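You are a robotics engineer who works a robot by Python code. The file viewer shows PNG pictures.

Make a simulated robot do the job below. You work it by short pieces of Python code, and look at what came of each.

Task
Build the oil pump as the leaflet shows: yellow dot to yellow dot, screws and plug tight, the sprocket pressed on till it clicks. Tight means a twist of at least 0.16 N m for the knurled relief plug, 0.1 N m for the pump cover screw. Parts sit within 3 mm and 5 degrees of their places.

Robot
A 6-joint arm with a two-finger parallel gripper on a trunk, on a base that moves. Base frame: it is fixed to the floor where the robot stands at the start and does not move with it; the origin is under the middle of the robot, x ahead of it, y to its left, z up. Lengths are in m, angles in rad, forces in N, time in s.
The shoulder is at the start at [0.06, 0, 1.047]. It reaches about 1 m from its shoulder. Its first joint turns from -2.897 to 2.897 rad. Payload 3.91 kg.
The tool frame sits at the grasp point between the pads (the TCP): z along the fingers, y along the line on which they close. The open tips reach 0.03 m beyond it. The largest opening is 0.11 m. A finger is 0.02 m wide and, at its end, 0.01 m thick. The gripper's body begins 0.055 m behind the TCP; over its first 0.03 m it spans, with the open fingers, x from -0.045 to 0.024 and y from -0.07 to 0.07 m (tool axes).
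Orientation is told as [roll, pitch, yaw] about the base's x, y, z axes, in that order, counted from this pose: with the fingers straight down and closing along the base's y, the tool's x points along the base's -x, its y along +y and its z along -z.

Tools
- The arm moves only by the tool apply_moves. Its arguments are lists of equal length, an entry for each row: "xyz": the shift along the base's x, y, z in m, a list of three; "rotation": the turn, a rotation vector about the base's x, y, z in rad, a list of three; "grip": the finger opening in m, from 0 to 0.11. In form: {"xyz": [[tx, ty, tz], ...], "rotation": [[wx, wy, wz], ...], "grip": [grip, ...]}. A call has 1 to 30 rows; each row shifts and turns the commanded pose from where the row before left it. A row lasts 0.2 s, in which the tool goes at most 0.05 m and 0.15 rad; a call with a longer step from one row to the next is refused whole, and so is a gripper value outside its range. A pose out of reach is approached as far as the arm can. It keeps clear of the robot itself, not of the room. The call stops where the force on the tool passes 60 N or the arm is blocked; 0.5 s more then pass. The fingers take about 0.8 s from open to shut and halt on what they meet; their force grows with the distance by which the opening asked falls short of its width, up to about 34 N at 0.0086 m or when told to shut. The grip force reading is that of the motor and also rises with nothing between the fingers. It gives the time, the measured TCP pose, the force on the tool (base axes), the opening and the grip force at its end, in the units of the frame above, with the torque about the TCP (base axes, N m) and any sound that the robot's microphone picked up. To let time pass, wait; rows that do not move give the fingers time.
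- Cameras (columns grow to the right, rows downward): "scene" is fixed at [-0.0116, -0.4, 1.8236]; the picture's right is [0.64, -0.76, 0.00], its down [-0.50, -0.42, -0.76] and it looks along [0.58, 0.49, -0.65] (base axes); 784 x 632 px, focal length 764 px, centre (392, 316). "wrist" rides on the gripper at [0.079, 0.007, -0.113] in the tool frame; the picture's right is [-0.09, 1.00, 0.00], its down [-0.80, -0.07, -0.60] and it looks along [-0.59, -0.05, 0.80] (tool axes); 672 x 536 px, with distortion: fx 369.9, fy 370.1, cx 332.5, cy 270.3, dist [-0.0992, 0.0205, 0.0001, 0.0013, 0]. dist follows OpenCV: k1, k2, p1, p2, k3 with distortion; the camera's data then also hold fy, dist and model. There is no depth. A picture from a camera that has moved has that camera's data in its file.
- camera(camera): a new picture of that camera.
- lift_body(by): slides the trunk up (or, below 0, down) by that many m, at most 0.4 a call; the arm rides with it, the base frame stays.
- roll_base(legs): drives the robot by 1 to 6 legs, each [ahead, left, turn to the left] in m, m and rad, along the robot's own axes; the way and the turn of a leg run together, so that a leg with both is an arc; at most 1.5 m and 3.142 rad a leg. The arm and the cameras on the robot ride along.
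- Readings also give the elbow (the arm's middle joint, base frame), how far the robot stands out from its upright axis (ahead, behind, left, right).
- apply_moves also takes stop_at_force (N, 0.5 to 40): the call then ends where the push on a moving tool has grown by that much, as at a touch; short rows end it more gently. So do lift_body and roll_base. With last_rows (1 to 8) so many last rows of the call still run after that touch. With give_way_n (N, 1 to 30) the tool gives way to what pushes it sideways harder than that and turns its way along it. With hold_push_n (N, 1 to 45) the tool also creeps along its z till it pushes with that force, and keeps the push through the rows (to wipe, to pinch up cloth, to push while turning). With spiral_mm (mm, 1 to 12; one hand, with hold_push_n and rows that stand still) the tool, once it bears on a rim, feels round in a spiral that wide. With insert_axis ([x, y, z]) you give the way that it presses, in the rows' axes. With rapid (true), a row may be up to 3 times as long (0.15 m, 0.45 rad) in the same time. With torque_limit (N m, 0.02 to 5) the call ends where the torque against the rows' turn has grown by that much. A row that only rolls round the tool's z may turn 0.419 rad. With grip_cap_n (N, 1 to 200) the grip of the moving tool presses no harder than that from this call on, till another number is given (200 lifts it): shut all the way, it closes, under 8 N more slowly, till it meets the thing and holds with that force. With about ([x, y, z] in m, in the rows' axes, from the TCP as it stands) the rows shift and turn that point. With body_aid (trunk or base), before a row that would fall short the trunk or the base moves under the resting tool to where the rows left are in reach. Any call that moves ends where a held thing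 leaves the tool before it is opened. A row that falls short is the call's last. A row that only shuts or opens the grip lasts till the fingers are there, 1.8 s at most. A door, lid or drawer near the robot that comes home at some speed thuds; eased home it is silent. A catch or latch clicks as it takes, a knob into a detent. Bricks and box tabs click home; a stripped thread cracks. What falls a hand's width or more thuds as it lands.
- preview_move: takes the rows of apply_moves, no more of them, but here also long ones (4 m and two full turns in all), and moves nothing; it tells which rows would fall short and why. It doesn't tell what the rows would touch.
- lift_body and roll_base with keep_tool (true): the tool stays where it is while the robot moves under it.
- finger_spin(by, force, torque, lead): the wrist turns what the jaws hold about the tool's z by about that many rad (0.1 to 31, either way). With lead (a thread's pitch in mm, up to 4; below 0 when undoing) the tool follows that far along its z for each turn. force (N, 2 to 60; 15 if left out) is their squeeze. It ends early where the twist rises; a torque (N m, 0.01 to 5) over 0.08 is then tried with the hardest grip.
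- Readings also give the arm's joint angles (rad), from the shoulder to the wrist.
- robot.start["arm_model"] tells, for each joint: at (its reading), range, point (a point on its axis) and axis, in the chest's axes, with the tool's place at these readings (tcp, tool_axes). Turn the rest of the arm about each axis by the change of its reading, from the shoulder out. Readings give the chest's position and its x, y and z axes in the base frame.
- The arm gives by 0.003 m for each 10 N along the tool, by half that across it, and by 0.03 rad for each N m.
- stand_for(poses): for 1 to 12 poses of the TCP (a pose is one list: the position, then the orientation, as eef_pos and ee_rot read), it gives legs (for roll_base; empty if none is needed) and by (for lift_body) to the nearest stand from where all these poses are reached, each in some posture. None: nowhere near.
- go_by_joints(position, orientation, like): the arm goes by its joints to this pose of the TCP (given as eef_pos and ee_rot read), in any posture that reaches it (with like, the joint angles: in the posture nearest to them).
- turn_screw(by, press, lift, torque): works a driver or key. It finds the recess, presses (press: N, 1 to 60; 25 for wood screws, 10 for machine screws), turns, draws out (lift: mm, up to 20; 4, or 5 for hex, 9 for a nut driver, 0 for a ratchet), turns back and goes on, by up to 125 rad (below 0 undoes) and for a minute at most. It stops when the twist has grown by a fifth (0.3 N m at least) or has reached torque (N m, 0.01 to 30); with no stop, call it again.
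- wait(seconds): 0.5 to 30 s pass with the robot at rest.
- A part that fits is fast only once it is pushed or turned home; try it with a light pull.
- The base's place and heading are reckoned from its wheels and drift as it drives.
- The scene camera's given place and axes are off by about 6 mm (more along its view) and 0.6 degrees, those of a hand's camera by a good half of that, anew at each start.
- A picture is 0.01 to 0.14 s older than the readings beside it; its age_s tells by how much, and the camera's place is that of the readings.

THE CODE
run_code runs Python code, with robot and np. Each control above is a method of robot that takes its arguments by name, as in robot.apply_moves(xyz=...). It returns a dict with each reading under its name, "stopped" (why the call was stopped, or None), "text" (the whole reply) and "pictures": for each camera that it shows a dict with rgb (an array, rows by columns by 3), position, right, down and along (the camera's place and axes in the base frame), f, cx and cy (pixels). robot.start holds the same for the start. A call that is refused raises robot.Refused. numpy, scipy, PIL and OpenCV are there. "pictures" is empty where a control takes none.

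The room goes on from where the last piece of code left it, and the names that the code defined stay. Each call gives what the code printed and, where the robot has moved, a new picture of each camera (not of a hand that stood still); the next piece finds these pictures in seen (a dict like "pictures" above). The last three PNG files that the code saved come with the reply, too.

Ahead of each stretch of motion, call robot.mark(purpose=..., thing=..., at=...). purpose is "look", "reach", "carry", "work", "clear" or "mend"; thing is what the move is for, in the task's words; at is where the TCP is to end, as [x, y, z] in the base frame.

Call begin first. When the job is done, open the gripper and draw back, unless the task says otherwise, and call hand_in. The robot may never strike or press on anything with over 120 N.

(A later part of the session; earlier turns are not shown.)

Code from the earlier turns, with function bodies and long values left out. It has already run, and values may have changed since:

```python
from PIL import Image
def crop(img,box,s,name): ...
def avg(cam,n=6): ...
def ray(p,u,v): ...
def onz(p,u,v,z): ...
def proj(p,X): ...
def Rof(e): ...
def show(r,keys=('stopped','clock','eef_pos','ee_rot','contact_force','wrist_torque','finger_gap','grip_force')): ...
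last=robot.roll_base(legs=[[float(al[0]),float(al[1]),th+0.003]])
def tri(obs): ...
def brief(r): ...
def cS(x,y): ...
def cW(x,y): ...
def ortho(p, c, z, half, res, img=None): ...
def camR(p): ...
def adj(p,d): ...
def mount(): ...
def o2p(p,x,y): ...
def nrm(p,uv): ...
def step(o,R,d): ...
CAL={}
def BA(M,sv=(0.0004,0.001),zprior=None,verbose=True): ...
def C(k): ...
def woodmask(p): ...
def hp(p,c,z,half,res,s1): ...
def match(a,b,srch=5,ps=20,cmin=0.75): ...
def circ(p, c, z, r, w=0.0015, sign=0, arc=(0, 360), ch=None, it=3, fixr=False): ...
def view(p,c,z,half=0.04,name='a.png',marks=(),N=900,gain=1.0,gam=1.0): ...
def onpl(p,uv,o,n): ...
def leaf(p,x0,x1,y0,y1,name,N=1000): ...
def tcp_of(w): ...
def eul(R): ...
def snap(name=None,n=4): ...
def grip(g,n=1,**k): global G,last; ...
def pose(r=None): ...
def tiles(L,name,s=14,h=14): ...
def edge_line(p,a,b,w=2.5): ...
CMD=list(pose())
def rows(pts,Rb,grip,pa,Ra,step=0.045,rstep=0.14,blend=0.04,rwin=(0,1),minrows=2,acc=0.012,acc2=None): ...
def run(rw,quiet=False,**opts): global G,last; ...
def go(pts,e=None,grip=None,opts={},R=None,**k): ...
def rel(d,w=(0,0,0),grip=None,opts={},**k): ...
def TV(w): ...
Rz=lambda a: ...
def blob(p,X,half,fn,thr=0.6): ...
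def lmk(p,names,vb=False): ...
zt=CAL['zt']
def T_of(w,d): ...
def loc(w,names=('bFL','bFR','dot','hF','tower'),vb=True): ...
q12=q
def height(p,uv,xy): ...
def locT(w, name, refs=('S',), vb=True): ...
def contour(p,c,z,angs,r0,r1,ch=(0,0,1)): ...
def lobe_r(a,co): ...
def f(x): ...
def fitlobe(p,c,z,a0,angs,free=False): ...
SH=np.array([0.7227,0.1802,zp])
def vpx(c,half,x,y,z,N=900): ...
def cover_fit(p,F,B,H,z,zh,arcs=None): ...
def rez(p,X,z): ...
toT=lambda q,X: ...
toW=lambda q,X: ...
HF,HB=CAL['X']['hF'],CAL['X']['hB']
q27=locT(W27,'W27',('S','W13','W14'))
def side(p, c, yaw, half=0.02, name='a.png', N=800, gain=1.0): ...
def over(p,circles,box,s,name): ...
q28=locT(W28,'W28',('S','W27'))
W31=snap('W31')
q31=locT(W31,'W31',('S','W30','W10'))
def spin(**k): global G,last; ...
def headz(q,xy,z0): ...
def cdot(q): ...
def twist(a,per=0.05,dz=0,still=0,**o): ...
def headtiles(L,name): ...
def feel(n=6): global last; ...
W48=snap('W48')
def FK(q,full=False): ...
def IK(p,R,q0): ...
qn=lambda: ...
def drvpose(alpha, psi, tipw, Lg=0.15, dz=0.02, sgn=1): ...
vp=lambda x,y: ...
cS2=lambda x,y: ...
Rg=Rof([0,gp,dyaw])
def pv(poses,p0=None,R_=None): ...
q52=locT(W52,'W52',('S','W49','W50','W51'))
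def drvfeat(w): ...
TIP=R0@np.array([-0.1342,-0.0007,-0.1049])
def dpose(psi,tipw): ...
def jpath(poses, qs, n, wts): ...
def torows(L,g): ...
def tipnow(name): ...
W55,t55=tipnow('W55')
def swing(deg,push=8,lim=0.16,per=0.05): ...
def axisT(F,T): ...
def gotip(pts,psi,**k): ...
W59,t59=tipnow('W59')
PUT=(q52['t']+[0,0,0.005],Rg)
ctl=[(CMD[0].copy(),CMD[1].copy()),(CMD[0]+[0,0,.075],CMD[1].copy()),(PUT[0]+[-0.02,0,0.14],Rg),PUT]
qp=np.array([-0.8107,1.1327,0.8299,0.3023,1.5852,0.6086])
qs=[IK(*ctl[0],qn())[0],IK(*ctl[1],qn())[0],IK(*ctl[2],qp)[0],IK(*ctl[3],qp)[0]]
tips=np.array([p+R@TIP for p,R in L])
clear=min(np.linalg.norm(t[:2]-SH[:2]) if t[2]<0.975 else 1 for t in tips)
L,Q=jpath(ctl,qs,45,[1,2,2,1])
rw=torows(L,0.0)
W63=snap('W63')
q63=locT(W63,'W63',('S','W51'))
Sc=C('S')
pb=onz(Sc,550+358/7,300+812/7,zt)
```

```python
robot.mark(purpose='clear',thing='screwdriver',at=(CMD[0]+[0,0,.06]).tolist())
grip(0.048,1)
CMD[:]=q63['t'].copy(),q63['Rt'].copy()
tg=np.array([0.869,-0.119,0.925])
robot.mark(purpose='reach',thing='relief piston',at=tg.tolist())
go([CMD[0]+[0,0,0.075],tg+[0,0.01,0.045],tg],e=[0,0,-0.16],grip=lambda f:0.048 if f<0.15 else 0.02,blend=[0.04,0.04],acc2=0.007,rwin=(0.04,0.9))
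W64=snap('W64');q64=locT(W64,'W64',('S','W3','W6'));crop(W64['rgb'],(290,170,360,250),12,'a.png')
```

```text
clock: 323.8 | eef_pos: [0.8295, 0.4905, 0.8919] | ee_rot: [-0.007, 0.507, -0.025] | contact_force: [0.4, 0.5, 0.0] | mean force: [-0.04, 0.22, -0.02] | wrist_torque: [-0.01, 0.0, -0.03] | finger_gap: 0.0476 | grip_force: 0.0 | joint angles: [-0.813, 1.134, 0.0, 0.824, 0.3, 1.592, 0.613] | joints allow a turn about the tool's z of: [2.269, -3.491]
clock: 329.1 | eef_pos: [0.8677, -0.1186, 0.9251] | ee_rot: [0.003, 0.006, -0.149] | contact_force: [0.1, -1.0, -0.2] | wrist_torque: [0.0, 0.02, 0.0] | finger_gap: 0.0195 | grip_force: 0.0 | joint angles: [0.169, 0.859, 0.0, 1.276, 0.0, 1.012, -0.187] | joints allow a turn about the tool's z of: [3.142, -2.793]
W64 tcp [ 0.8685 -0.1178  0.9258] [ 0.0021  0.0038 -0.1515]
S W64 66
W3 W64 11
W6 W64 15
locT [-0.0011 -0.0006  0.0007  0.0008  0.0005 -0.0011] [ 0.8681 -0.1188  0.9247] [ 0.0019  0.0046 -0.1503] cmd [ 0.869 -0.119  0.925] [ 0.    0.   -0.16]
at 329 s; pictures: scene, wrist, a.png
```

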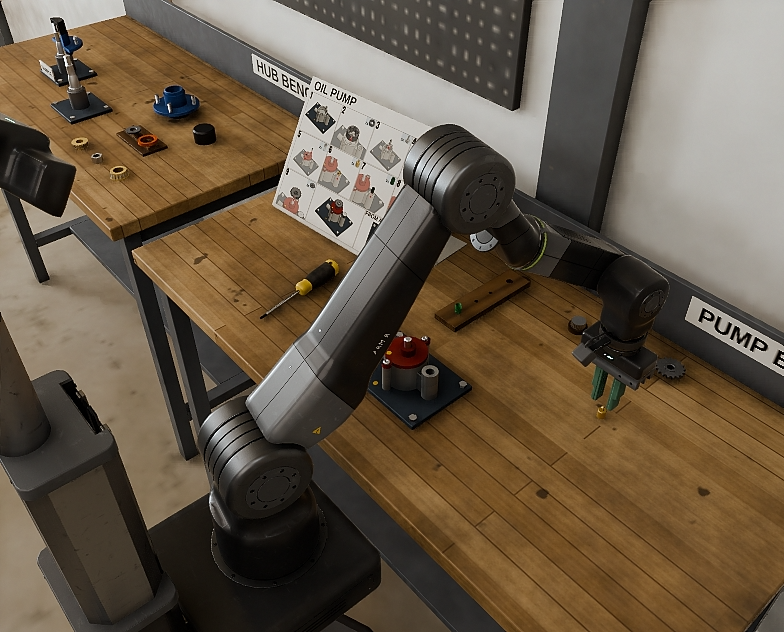

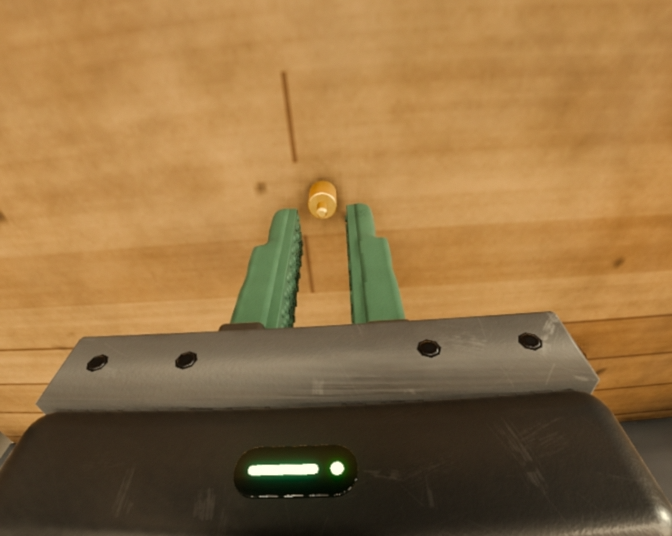

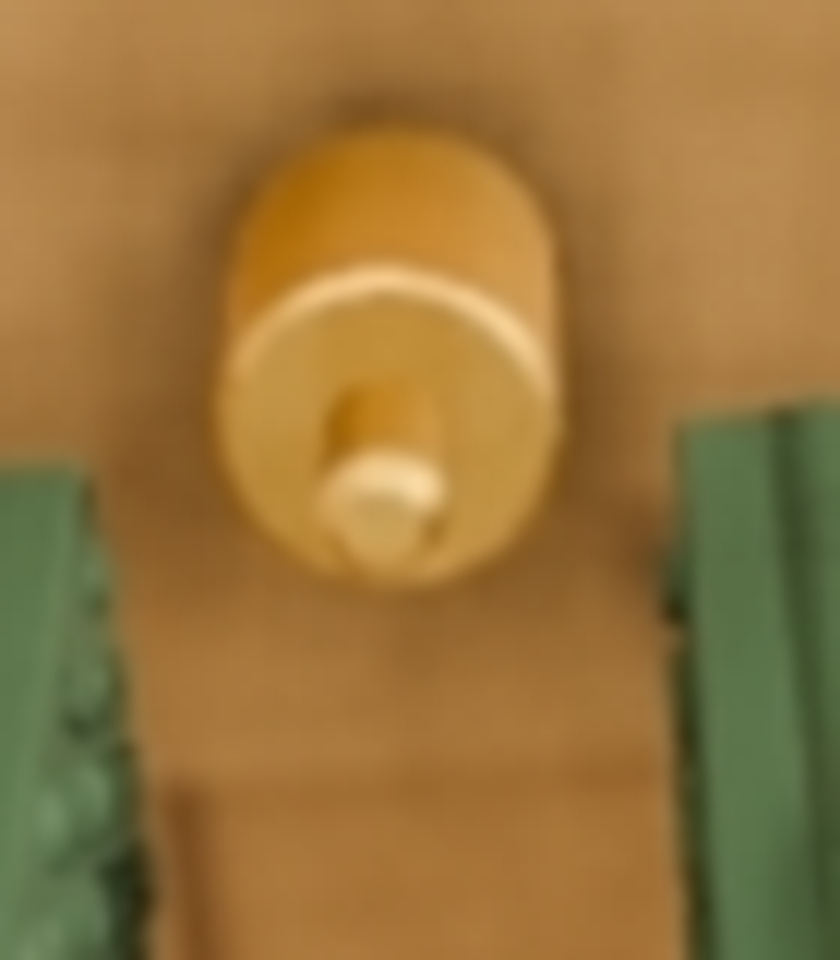

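```python
a=tri([(q64,290+384/12,170+525/12),(q31,15+243/16,335+527/16)]);b=tri([(q64,290+388/12,170+438/12),(q31,15+328/16,335+425/16)]);print(a,b)
pc=b[0]
over(q64,[(pc,.0068),(np.r_[pc[:2],zt],.0068),(np.r_[pc[:2],a[0][2]],.0025)],(290,170,360,250),12,'a.png')
TW=CAL['X']['tower'];print(circ(q12,TW,TW[2]-.001,.0072,.001,sign=1),circ(q31,TW,TW[2]-.001,.0072,.001,sign=1))
view(q31,TW,TW[2],.018,'b.png',[(TW,.0072)],gam=.5)
```

```text
(array([ 0.868 , -0.1198,  0.8818]), [array([-0.1, -0.2]), array([0.1, 0.1])]) (array([ 0.8681, -0.1198,  0.8743]), [array([0.1, 0.1]), array([-0. , -0.1])])
(array([0.7137, 0.1244, 0.9237]), 0.00717, 4e-05) (array([0.7137, 0.1245, 0.9237]), 0.00719, 7e-05)
at 329 s; pictures: a.png, b.png
```

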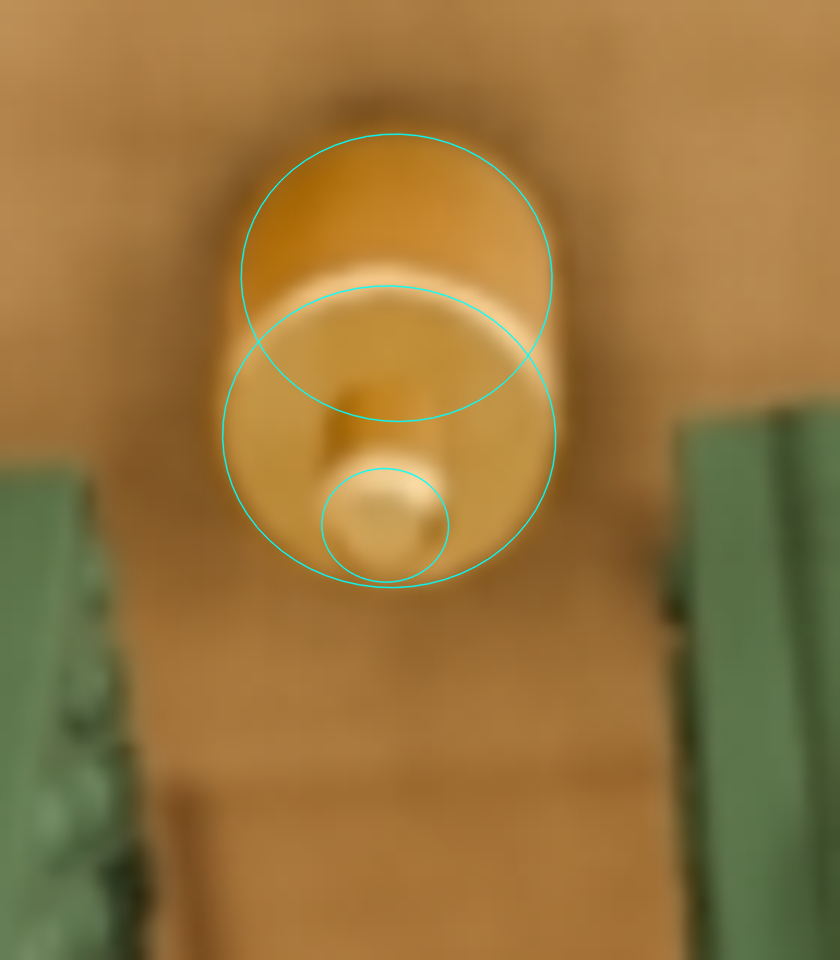

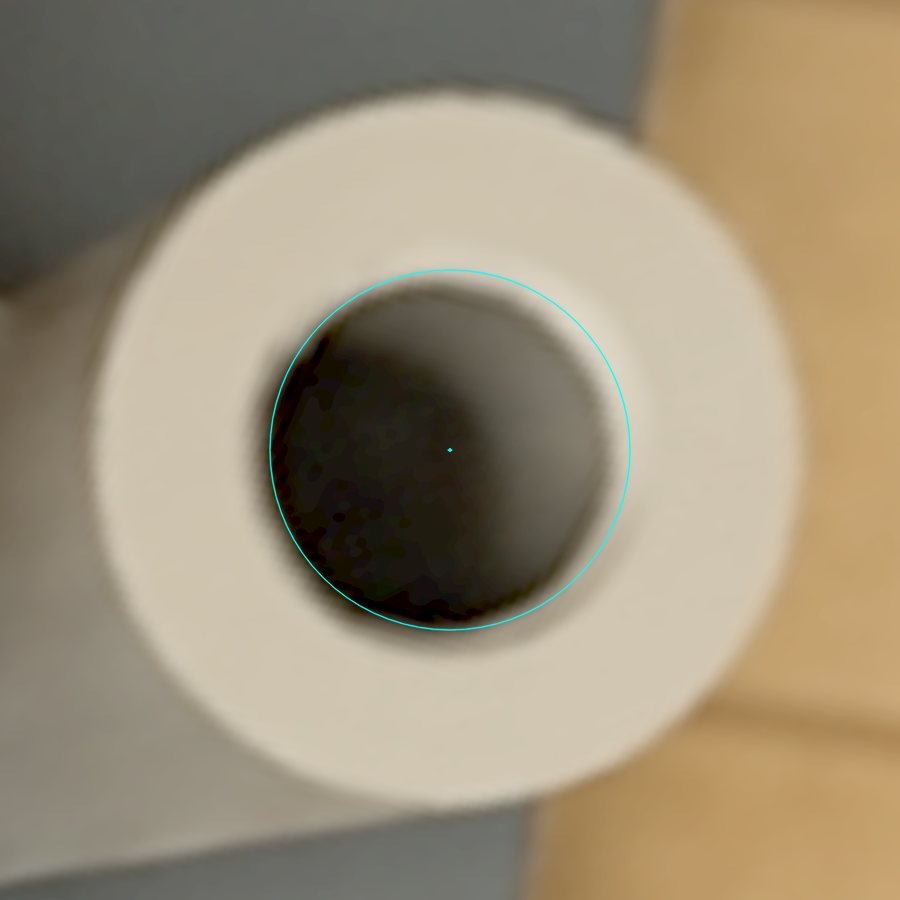

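```python
CMD[:]=q64['t'].copy(),q64['Rt'].copy()
tg=np.r_[pc[:2],0.8965]
robot.mark(purpose='reach',thing='relief piston',at=tg.tolist())
go([tg],e=[0,0,-0.152],grip=0.024,acc=0.005)
W65=snap('W65');q65=locT(W65,'W65',('S','W64'));o=toT(q65,pc);print(o)
if np.linalg.norm(o[:2])<0.0015:
    grip(0.0,2)
    W66=snap('W66');q66=locT(W66,'W66',('W64','W65'));o=toT(q66,pc);print(o)
    over(TV(W66),[([o[0],0,o[2]],.0068),([o[0],0,o[2]-.0157],.0068),([o[0],0,o[2]+.0075],.0025)],(295,190,350,260),12,'b.png')
    if 0.012<last['finger_gap']<0.015:
        tg=np.r_[(TW-Rz(-.152)@[o[0],0,0])[:2],TW[2]+0.005+0.0157-o[2]]
        robot.mark(purpose='carry',thing='relief piston',at=tg.tolist())
        go([CMD[0]+[0,0,0.07],tg+[0,0,0.022],tg],blend=[0.05,0.018],acc=0.006,step=0.035,acc2=0.004)
        W67=snap('W67');q67=loc(W67,('bFL','bFR','dot'))
        over(TV(W67),[([o[0],0,o[2]],.0068),([o[0],0,o[2]-.0157],.0068),([o[0],0,o[2]+.0075],.0025)],(295,190,350,260),12,'a.png')
        print(TW-toW(q67,[o[0],0,o[2]-.0157]))
```

```text
clock: 330.4 | eef_pos: [0.8675, -0.1194, 0.8953] | ee_rot: [-0.002, 0.0, -0.15] | contact_force: [1.7, 0.6, 0.2] | wrist_torque: [0.03, 0.0, 0.0] | finger_gap: 0.0237 | grip_force: 0.1 | joint angles: [0.168, 0.902, 0.0, 1.29, -0.003, 0.946, -0.182] | joints allow a turn about the tool's z of: [3.142, -2.793]
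W65 tcp [ 0.8703 -0.1195  0.8942] [-0.0031  0.0012 -0.1506]
S W65 41
W64 W65 42
locT [ 0.0002 -0.0002 -0.0019 -0.0001  0.0004 -0.0001] [ 0.869  -0.1189  0.8956] [-0.0029  0.001  -0.1502] cmd [ 0.8681 -0.1198  0.8965] [ 0.     0.    -0.152]
[-0.0007 -0.0009 -0.0213]
clock: 331.4 | eef_pos: [0.8684, -0.1182, 0.8964] | ee_rot: [-0.002, 0.001, -0.15] | contact_force: [-0.3, 0.1, 0.7] | mean force: [0.1, -0.09, 0.12] | wrist_torque: [-0.01, 0.01, 0.03] | finger_gap: 0.0124 | grip_force: 34.2 | joint angles: [0.169, 0.902, 0.0, 1.292, -0.003, 0.948, -0.183] | joints allow a turn about the tool's z of: [3.142, -2.793]
W66 tcp [ 0.8696 -0.1199  0.8943] [-0.0027  0.0022 -0.1505]
W64 W66 43
W65 W66 42
locT [ 0.0001 -0.0002 -0.0019 -0.0001  0.0005 -0.0001] [ 0.8684 -0.1194  0.8957] [-0.0024  0.002  -0.1502] cmd [ 0.8681 -0.1198  0.8965] [ 0.     0.    -0.152]
[-0.0002 -0.0004 -0.0215]
clock: 335.9 | eef_pos: [0.7136, 0.1256, 0.9664] | ee_rot: [-0.002, 0.001, -0.15] | contact_force: [0.6, -0.3, 0.3] | wrist_torque: [0.01, 0.01, 0.01] | finger_gap: 0.0124 | grip_force: 34.4 | joint angles: [-0.332, 0.433, 0.0, 1.909, -0.003, 0.801, 0.316] | joints allow a turn about the tool's z of: [2.618, -3.316]
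W67 tcp [0.7163 0.1252 0.9665] [-0.0015  0.0022 -0.1509]
loc ['bFL', 'bFR', 'dot'] [0.7146 0.1249 0.9657] [-0.0021  0.0025 -0.1499] res 0.05 cmd [0.714  0.1243 0.9669] [ 0.     0.    -0.152]
[-0.0005 -0.0005 -0.0039]
at 336 s; pictures: scene, wrist, b.png, a.png
```

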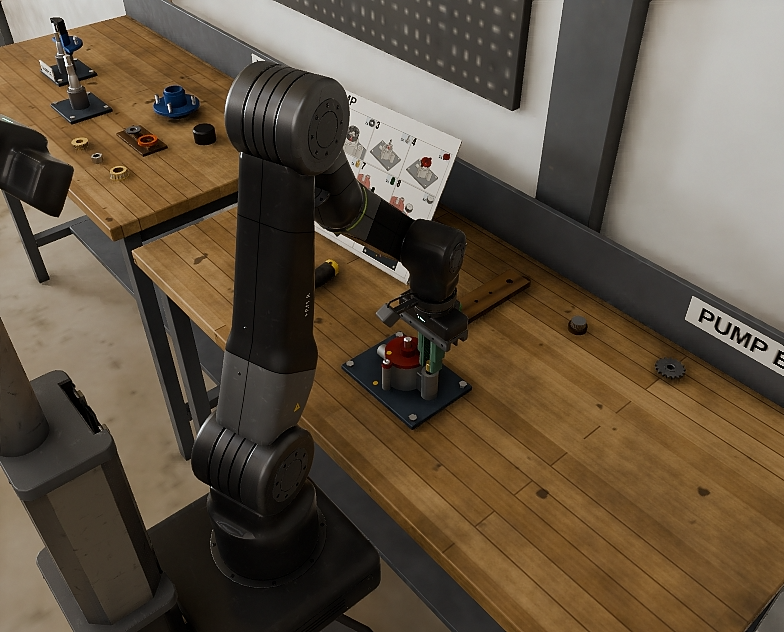

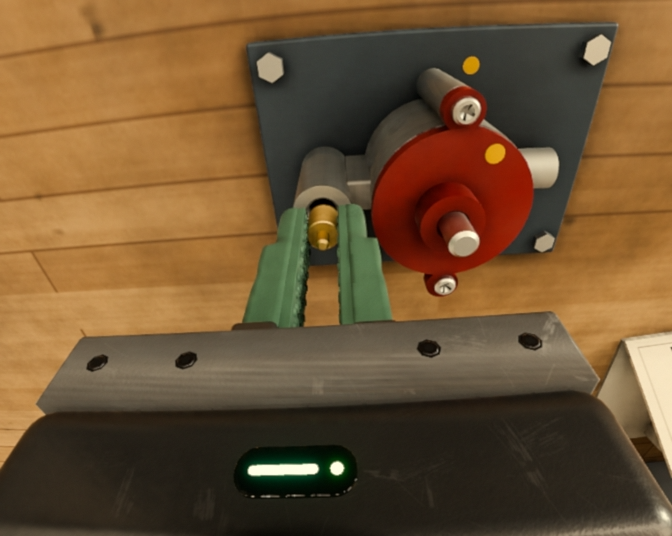

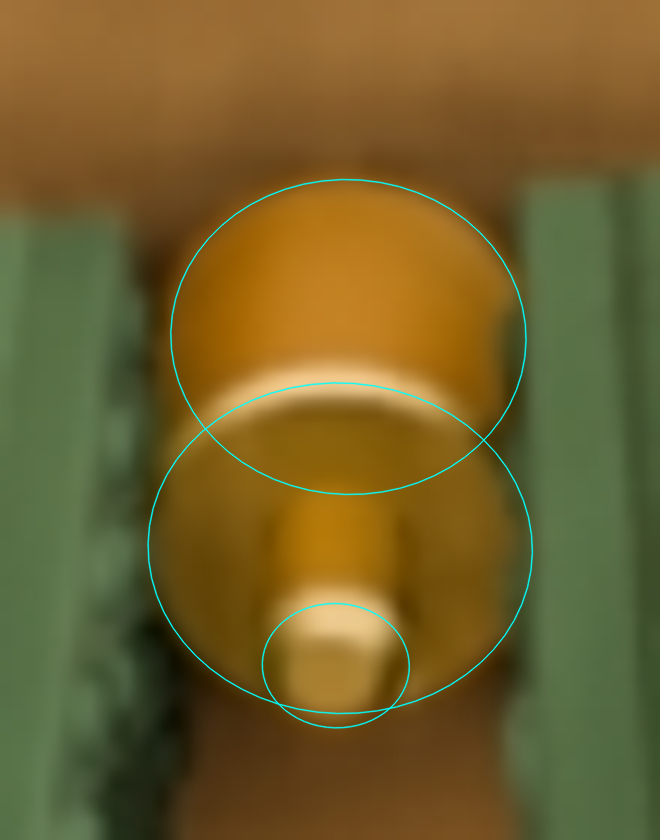

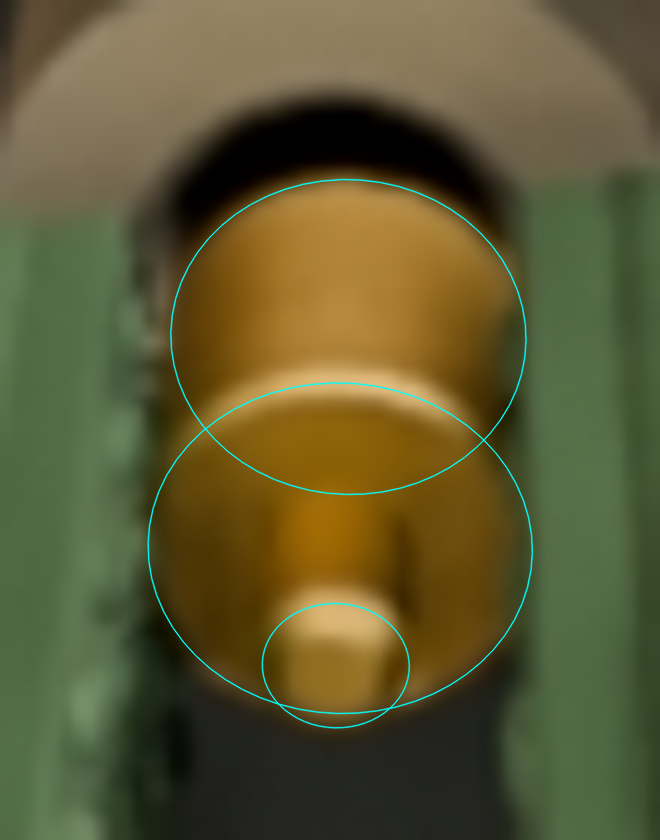

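```python
a=CMD[0]+[-0.0005,-0.0005,-0.002];b=a+[0,0,-0.008]
robot.mark(purpose='carry',thing='relief piston',at=b.tolist())
go([a,b],blend=0.001,acc=0.002,step=0.002,opts=dict(stop_at_force=4))
W68=snap('W68');q68=loc(W68,('bFL','bFR','dot'));e_=TW-toW(q68,[o[0],0,o[2]-.0157]);print(e_)
crop(W68['rgb'],(280,170,370,270),9,'a.png')
if not last['stopped'] and e_[2]>0.0045:
    robot.mark(purpose='clear',thing='relief piston',at=CMD[0].tolist())
    grip(0.02,2)
    W69=snap('W69');q69=loc(W69,('bFL','bFR','dot'));crop(W69['rgb'],(280,170,370,270),9,'b.png')
Image.fromarray(np.hstack([view(q68,HF,0.9317,0.009,None,N=450,gam=.8),view(q68,HB,0.9317,0.009,None,N=450,gam=.8)])).save('c.png')
```

```text
clock: 337.7 | eef_pos: [0.7149, 0.1256, 0.9568] | ee_rot: [-0.003, 0.001, -0.15] | contact_force: [-0.4, -0.9, -0.4] | wrist_torque: [0.03, 0.0, 0.03] | finger_gap: 0.0124 | grip_force: 33.9 | joint angles: [-0.332, 0.454, 0.0, 1.918, -0.005, 0.771, 0.318] | joints allow a turn about the tool's z of: [2.618, -3.316]
W68 tcp [0.7141 0.1245 0.9576] [-0.004   0.0017 -0.1496]
loc ['bFL', 'bFR', 'dot'] [0.7143 0.1248 0.9565] [-0.0041  0.0017 -0.1501] res 0.05 cmd [0.7135 0.1238 0.9569] [ 0.     0.    -0.152]
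[-0.0002 -0.0003  0.0053]
clock: 338.7 | eef_pos: [0.7148, 0.1254, 0.9554] | ee_rot: [0.001, -0.004, -0.149] | contact_force: [0.3, 1.1, -0.4] | mean force: [-0.85, -0.58, 0.32] | wrist_torque: [0.02, 0.02, 0.02] | finger_gap: 0.0195 | grip_force: 0.1 | joint angles: [-0.328, 0.454, 0.0, 1.92, 0.002, 0.764, 0.311] | joints allow a turn about the tool's z of: [2.618, -3.316]
W69 tcp [0.7149 0.1254 0.9557] [ 0.0015 -0.0022 -0.1509]
loc ['bFL', 'bFR', 'dot'] [0.7151 0.125  0.956 ] [ 0.0013 -0.0022 -0.1504] res 0.02 cmd [0.7135 0.1238 0.9569] [ 0.     0.    -0.152]
at 339 s; pictures: scene, wrist, a.png, b.png, c.png
```

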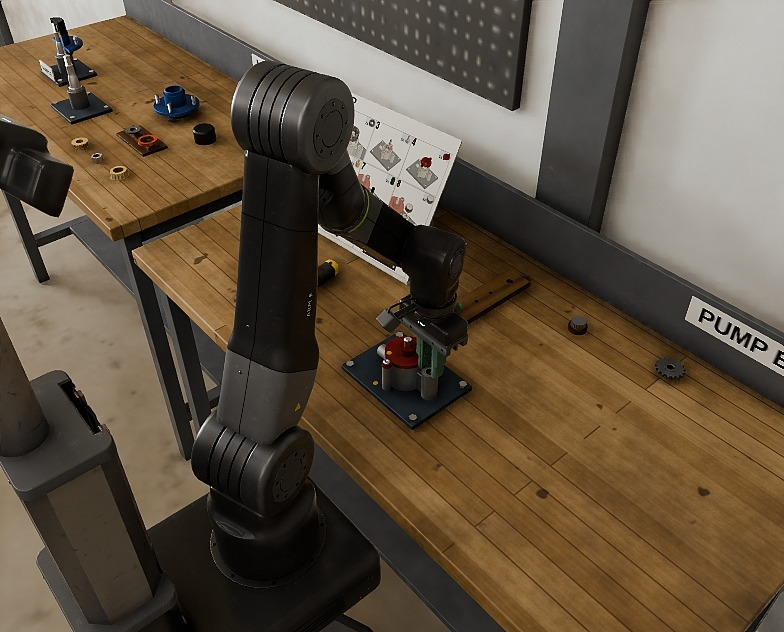

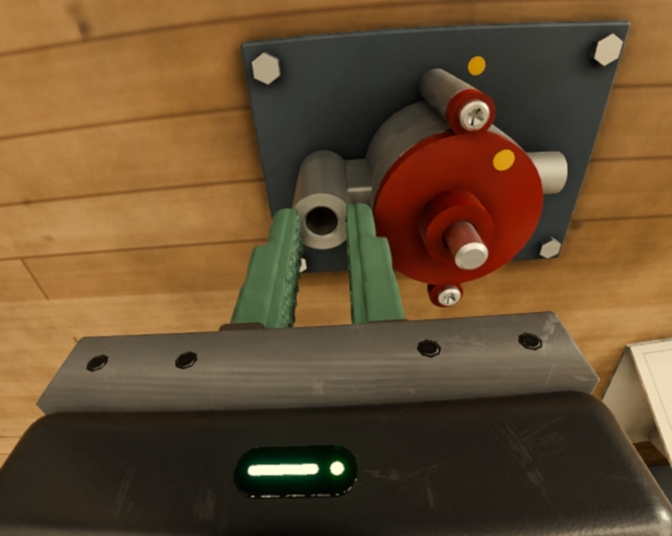

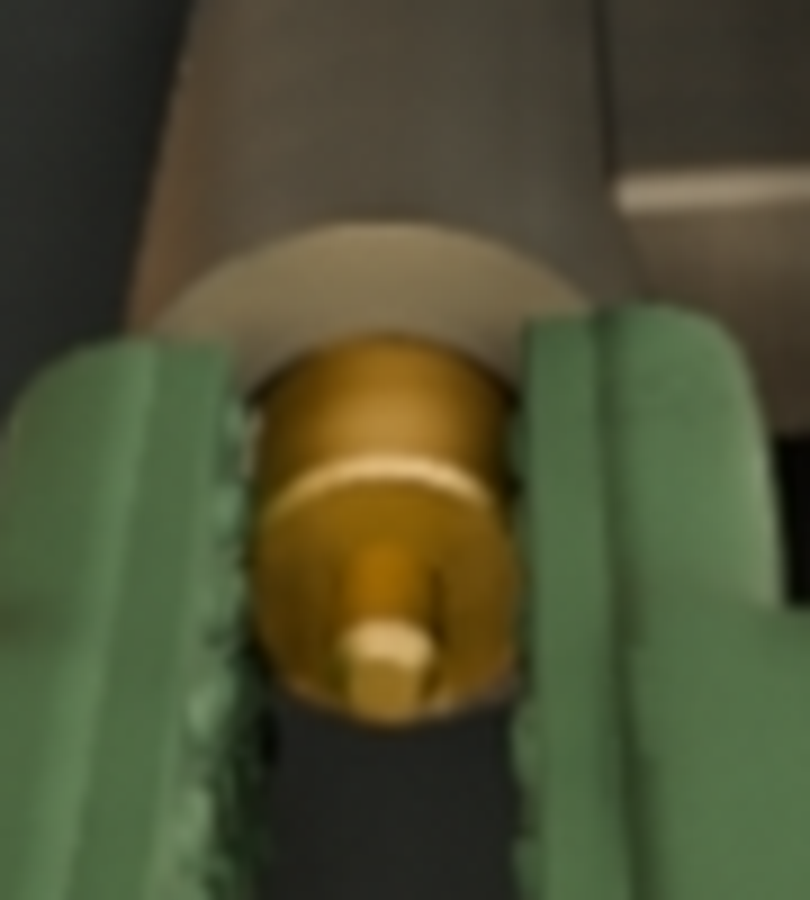

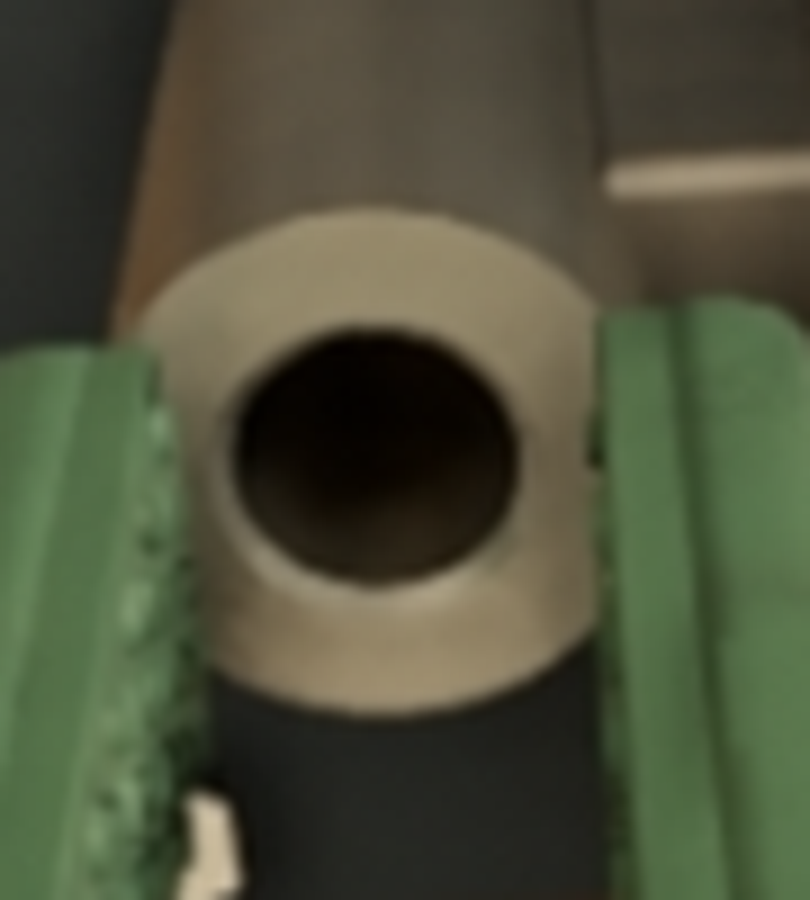

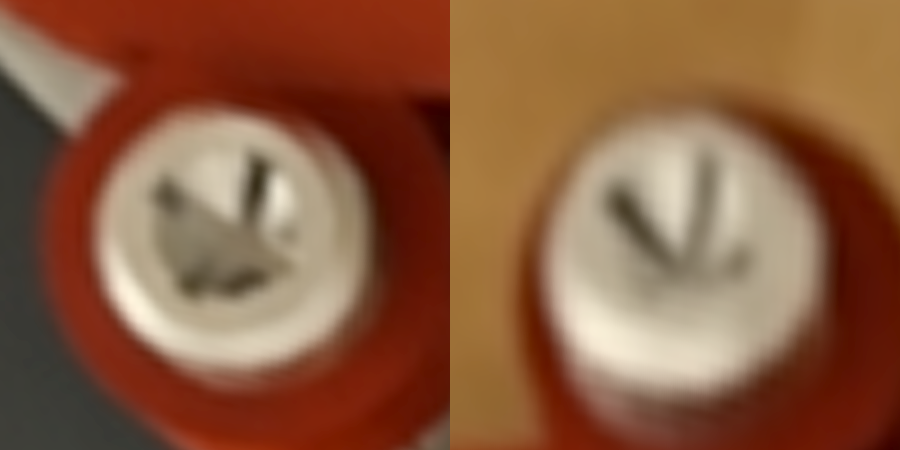

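```python
CMD[0]=q69['t'].copy()
sp=np.array([0.9147,0.2132,0.8905]);tg=sp+[0,0,0.042]
robot.mark(purpose='reach',thing='relief spring',at=tg.tolist())
go([CMD[0]+[0,0,0.03],tg+[-0.005,0,0.035],tg],e=[0,0,-0.155],grip=lambda f:0.02 if f<0.2 else 0.026,blend=[0.02,0.03],acc2=0.006)
W70=snap('W70');q70=locT(W70,'W70',('S','W27','W28'));crop(W70['rgb'],(290,170,360,250),10,'a.png')
def gblob(q,z):
    return circ(q,sp,z,0.006,0.0015,sign=-1,ch=[-1,1,0],arc=(-100,80))
for z in(0.889,0.8905,0.892): print(gblob(q70,z),gblob(q27,z),gblob(q28,z))
crop(W55['rgb'],(410,0,455,45),16,'b.png');crop(W48['rgb'],(500,260,555,315),14,'c.png')
```

```text
clock: 341.5 | eef_pos: [0.9136, 0.2123, 0.9322] | ee_rot: [0.002, -0.003, -0.159] | contact_force: [0.7, -0.6, -0.1] | wrist_torque: [0.0, -0.01, 0.01] | finger_gap: 0.0255 | grip_force: 0.1 | joint angles: [-0.426, 0.836, 0.0, 1.297, 0.0, 1.005, 0.417] | joints allow a turn about the tool's z of: [2.443, -3.316]
W70 tcp [0.9154 0.2132 0.9322] [ 0.0022 -0.004  -0.1595]
S W70 45
W27 W70 26
W28 W70 22
locT [-0.0001 -0.0008 -0.0004  0.0015 -0.0002 -0.0007] [0.9143 0.2134 0.932 ] [ 0.0018 -0.0025 -0.1591] cmd [0.9147 0.2132 0.9325] [ 0.     0.    -0.155]
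(array([0.9156, 0.2128, 0.889 ]), 0.00591, 5e-05) (array([0.9147, 0.213 , 0.889 ]), 0.00623, 3e-05) (array([0.9149, 0.2131, 0.889 ]), 0.00616, 5e-05)
(array([0.9148, 0.213 , 0.8905]), 0.00586, 5e-05) (array([0.9145, 0.2131, 0.8905]), 0.00616, 3e-05) (array([0.9146, 0.2132, 0.8905]), 0.00609, 5e-05)
(array([0.914 , 0.2132, 0.892 ]), 0.0058, 5e-05) (array([0.9142, 0.2133, 0.892 ]), 0.0061, 3e-05) (array([0.9142, 0.2134, 0.892 ]), 0.00602, 5e-05)
at 342 s; pictures: scene, wrist, a.png, b.png, c.png
```

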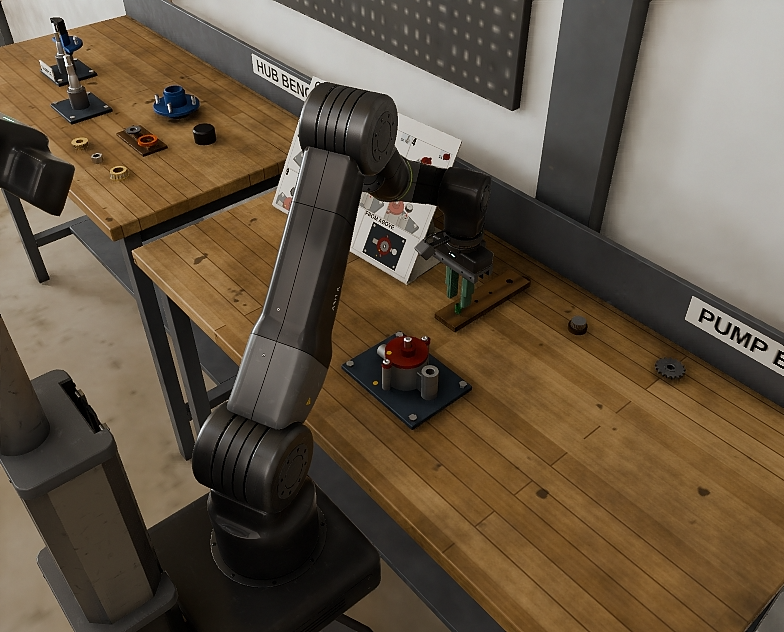

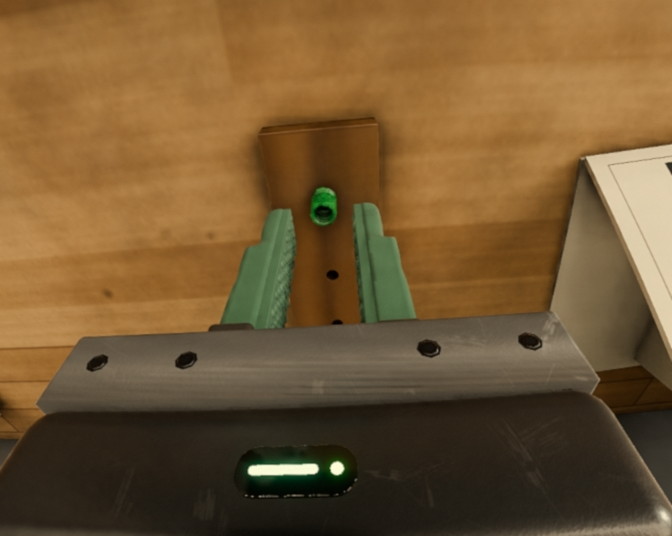

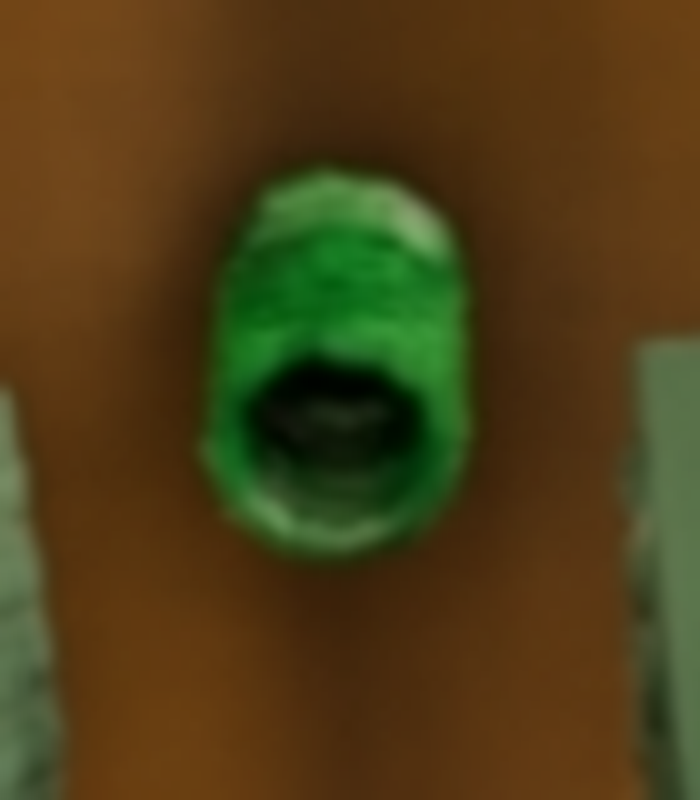

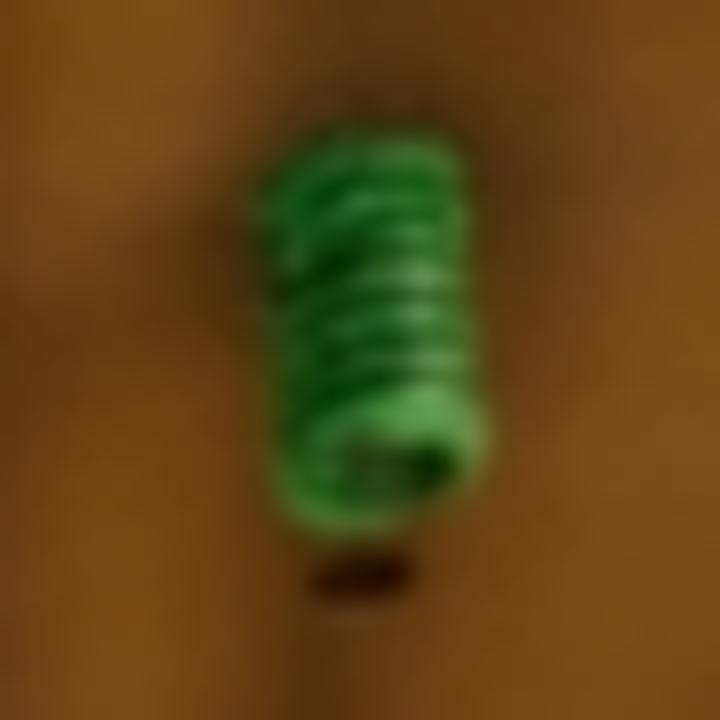

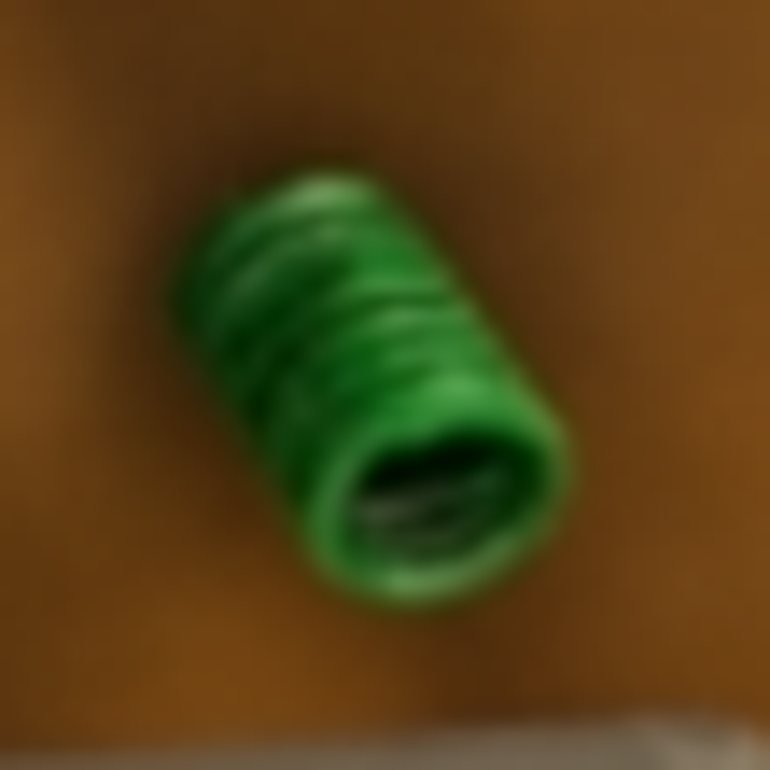

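```python
CMD[:]=q70['t'].copy(),q70['Rt'].copy()
sp=np.array([0.9144,0.2132,0.891]);tg=np.r_[sp[:2],0.9108]
robot.mark(purpose='reach',thing='relief spring',at=tg.tolist())
go([tg],e=[0,0,-0.158],acc=0.005)
W71=snap('W71');q71=locT(W71,'W71',('S','W70'));o=toT(q71,sp);print(o)
if np.linalg.norm(o[:2])<0.0015:
    grip(0.0,2,grip_cap_n=15)
    W72=snap('W72');q72=locT(W72,'W72',('W70','W71'));o=toT(q72,sp);print(o)
    ov=lambda w,n:over(TV(w),[([o[0],0,o[2]],.006),([o[0],0,o[2]-.02],.006),([o[0],0,o[2]-.03],.006)],(295,180,350,260),11,n)
    ov(W72,'b.png')
    if 0.010<last['finger_gap']<0.0135:
        tg=np.r_[(TW-Rz(-.158)@[o[0],0,0])[:2],0.980]
        robot.mark(purpose='carry',thing='relief spring',at=tg.tolist())
        go([CMD[0]+[0,0,0.06],tg+[0,0,0.018],tg],blend=[0.035,0.015],acc=0.007,step=0.035,acc2=0.004)
        W73=snap('W73');q73=loc(W73,('bFL','bFR','dot'));ov(W73,'a.png')
        print(TW-toW(q73,[o[0],0,o[2]-.02]))
        S73=avg('scene',4);crop(S73['rgb'],(405,335,455,385),16,'c.png')
```

```text
clock: 342.9 | eef_pos: [0.9138, 0.2134, 0.9113] | ee_rot: [0.002, -0.003, -0.159] | contact_force: [0.0, 0.1, 0.1] | wrist_torque: [-0.01, 0.0, 0.02] | finger_gap: 0.0255 | grip_force: 0.0 | joint angles: [-0.424, 0.866, 0.0, 1.307, 0.0, 0.963, 0.417] | joints allow a turn about the tool's z of: [2.443, -3.316]
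W71 tcp [0.9137 0.2126 0.9123] [ 0.0005 -0.0029 -0.1616]
S W71 33
W70 W71 35
locT [ 0.0003  0.0002  0.0005  0.0006  0.002  -0.0015] [0.9142 0.213  0.9119] [ 0.0013 -0.0023 -0.1593] cmd [0.9144 0.2132 0.9108] [ 0.     0.    -0.158]
[ 0.0002  0.0002 -0.0209]
clock: 344.5 | eef_pos: [0.914, 0.2131, 0.9114] | ee_rot: [-0.003, 0.001, -0.158] | contact_force: [0.2, 0.5, 0.4] | mean force: [0.15, -0.12, 0.37] | wrist_torque: [0.04, 0.0, -0.01] | finger_gap: 0.012 | grip_force: 13.4 | joint angles: [-0.426, 0.867, 0.0, 1.304, -0.002, 0.972, 0.419] | joints allow a turn about the tool's z of: [2.443, -3.316]
W72 tcp [0.9144 0.2133 0.9128] [-0.004   0.0023 -0.1628]
W70 W72 36
W71 W72 35
locT [-0.0009 -0.0004  0.0007  0.0002  0.0027 -0.0025] [0.9143 0.2128 0.912 ] [-0.0033  0.0025 -0.1592] cmd [0.9144 0.2132 0.9108] [ 0.     0.    -0.158]
[ 0.0001  0.0005 -0.021 ]
clock: 348.1 | eef_pos: [0.7125, 0.1238, 0.981] | ee_rot: [-0.003, 0.001, -0.158] | contact_force: [-0.4, 0.1, 0.6] | wrist_torque: [0.03, 0.01, 0.0] | finger_gap: 0.0119 | grip_force: 12.6 | joint angles: [-0.328, 0.4, 0.0, 1.899, -0.003, 0.845, 0.321] | joints allow a turn about the tool's z of: [2.618, -3.316]
W73 tcp [0.7136 0.1237 0.9801] [-0.0018  0.0033 -0.1601]
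loc ['bFL', 'bFR', 'dot'] [0.7132 0.1239 0.98  ] [-0.002   0.0034 -0.1592] res 0.03 cmd [0.7138 0.1243 0.98  ] [ 0.     0.    -0.158]
[ 0.0007  0.0005 -0.0143]
at 348 s; pictures: scene, wrist, b.png, a.png, c.png
```

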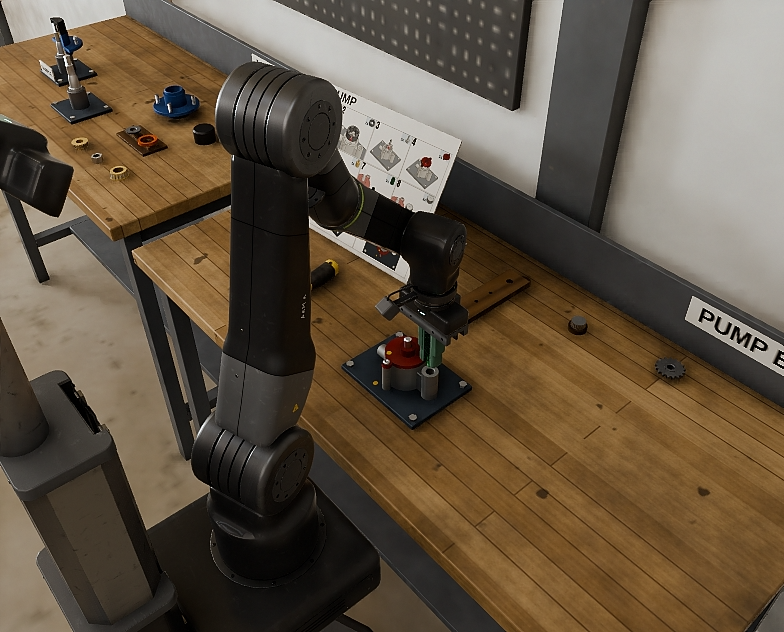

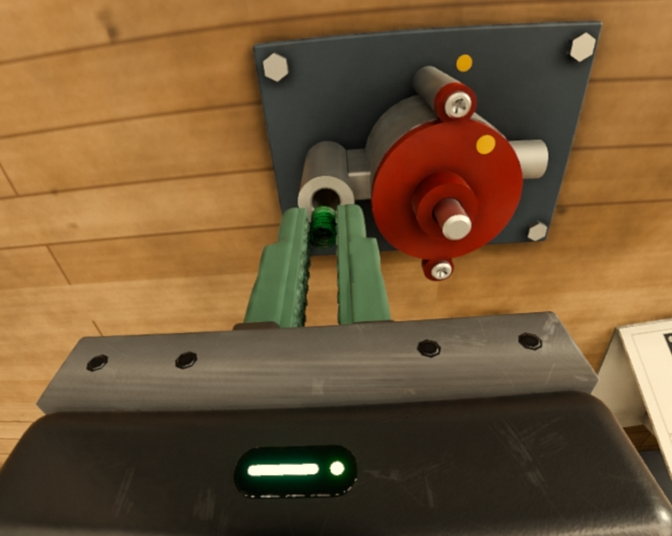

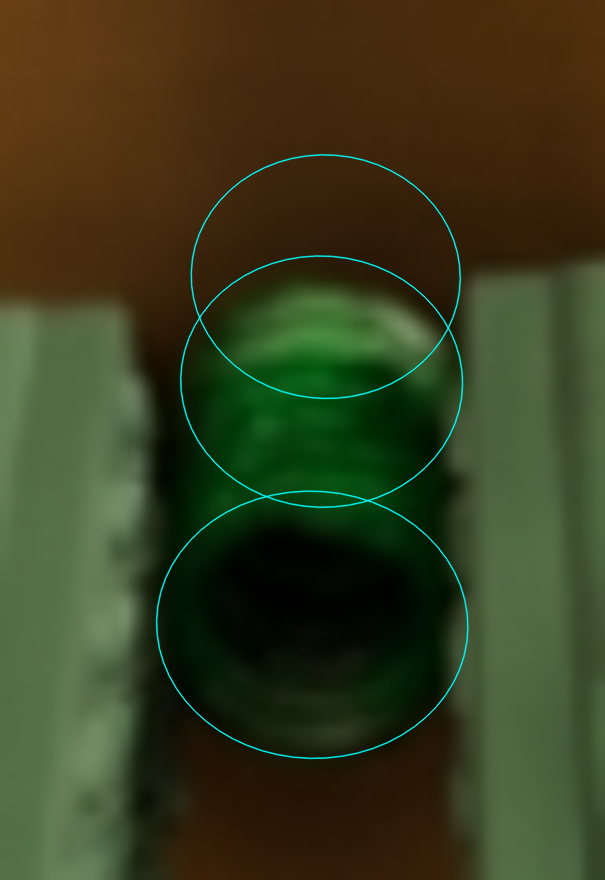

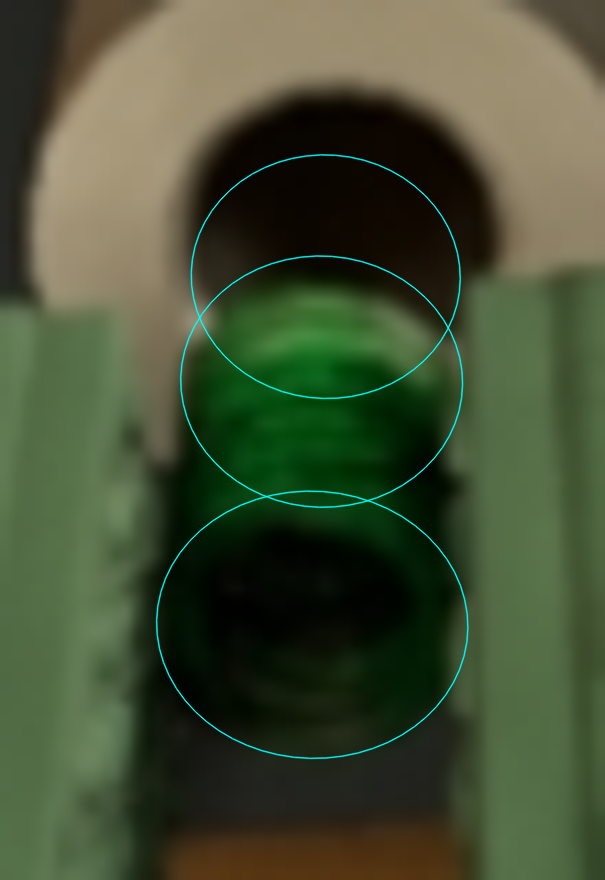

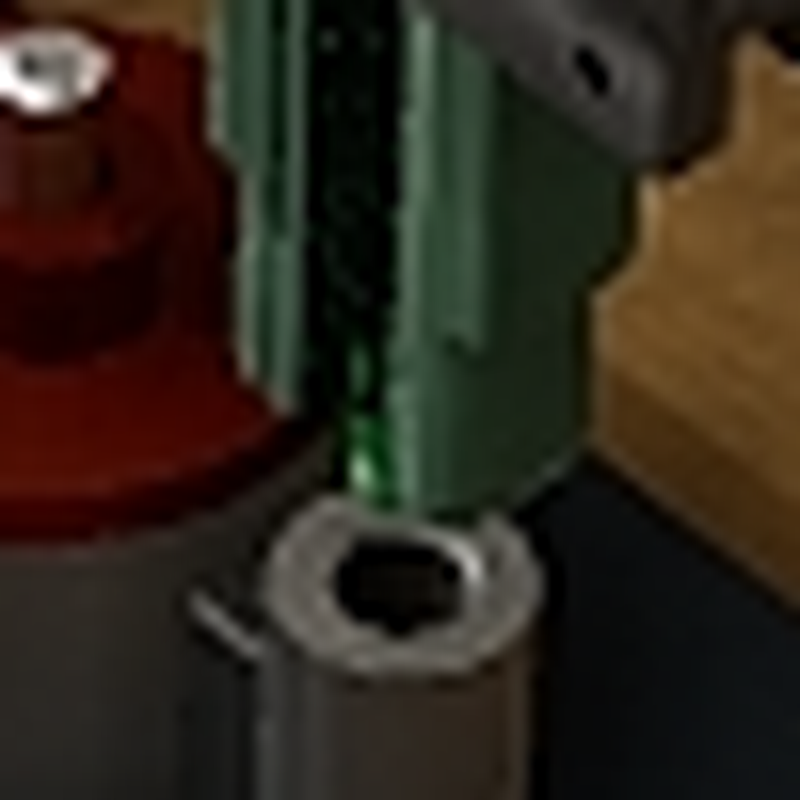

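```python
a=CMD[0]+[0.0005,0.0005,-0.008];b=CMD[0]+[0.0005,0.0005,-0.024]
robot.mark(purpose='carry',thing='relief spring',at=b.tolist())
go([a,b],blend=0.003,acc=0.002,step=0.003,opts=dict(stop_at_force=3.5))
W74=snap('W74');q74=loc(W74,('bFL','bFR','dot'));e_=TW-toW(q74,[o[0],0,o[2]-.02]);print(e_)
crop(W74['rgb'],(280,170,370,270),9,'a.png')
if e_[2]>0.006:
    robot.mark(purpose='clear',thing='relief spring',at=CMD[0].tolist())
    grip(0.019,2)
    W75=snap('W75');q75=loc(W75,('bFL','bFR','dot'));crop((255*(W75['rgb']/255.)**.7).astype(np.uint8),(280,170,370,270),9,'b.png')
    S75=avg('scene',4);crop(S75['rgb'],(405,335,455,385),16,'c.png')
```

```text
clock: 350.3 | eef_pos: [0.7133, 0.1251, 0.9559] | ee_rot: [-0.003, 0.001, -0.158] | contact_force: [0.4, -0.7, -0.3] | wrist_torque: [0.03, 0.04, -0.01] | finger_gap: 0.0119 | grip_force: 13.0 | joint angles: [-0.33, 0.45, 0.0, 1.922, -0.003, 0.77, 0.325] | joints allow a turn about the tool's z of: [2.618, -3.316]
W74 tcp [0.7125 0.1253 0.9578] [-0.004   0.0013 -0.1599]
loc ['bFL', 'bFR', 'dot'] [0.7131 0.125  0.9567] [-0.0042  0.0013 -0.1593] res 0.03 cmd [0.7143 0.1248 0.956 ] [ 0.     0.    -0.158]
[ 0.0007 -0.0005  0.009 ]
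clock: 351.3 | eef_pos: [0.7145, 0.1251, 0.957] | ee_rot: [-0.003, 0.001, -0.158] | contact_force: [0.0, -0.8, 1.0] | mean force: [-0.04, -0.17, 0.12] | wrist_torque: [-0.02, 0.03, 0.01] | finger_gap: 0.0188 | grip_force: 0.0 | joint angles: [-0.33, 0.452, 0.0, 1.92, -0.003, 0.771, 0.323] | joints allow a turn about the tool's z of: [2.618, -3.316]
W75 tcp [0.7144 0.1257 0.9566] [-0.0018  0.0026 -0.1591]
loc ['bFL', 'bFR', 'dot'] [0.7138 0.1245 0.9566] [-0.0023  0.0028 -0.159 ] res 0.07 cmd [0.7143 0.1248 0.956 ] [ 0.     0.    -0.158]
at 351 s; pictures: scene, wrist, a.png, b.png, c.png
```

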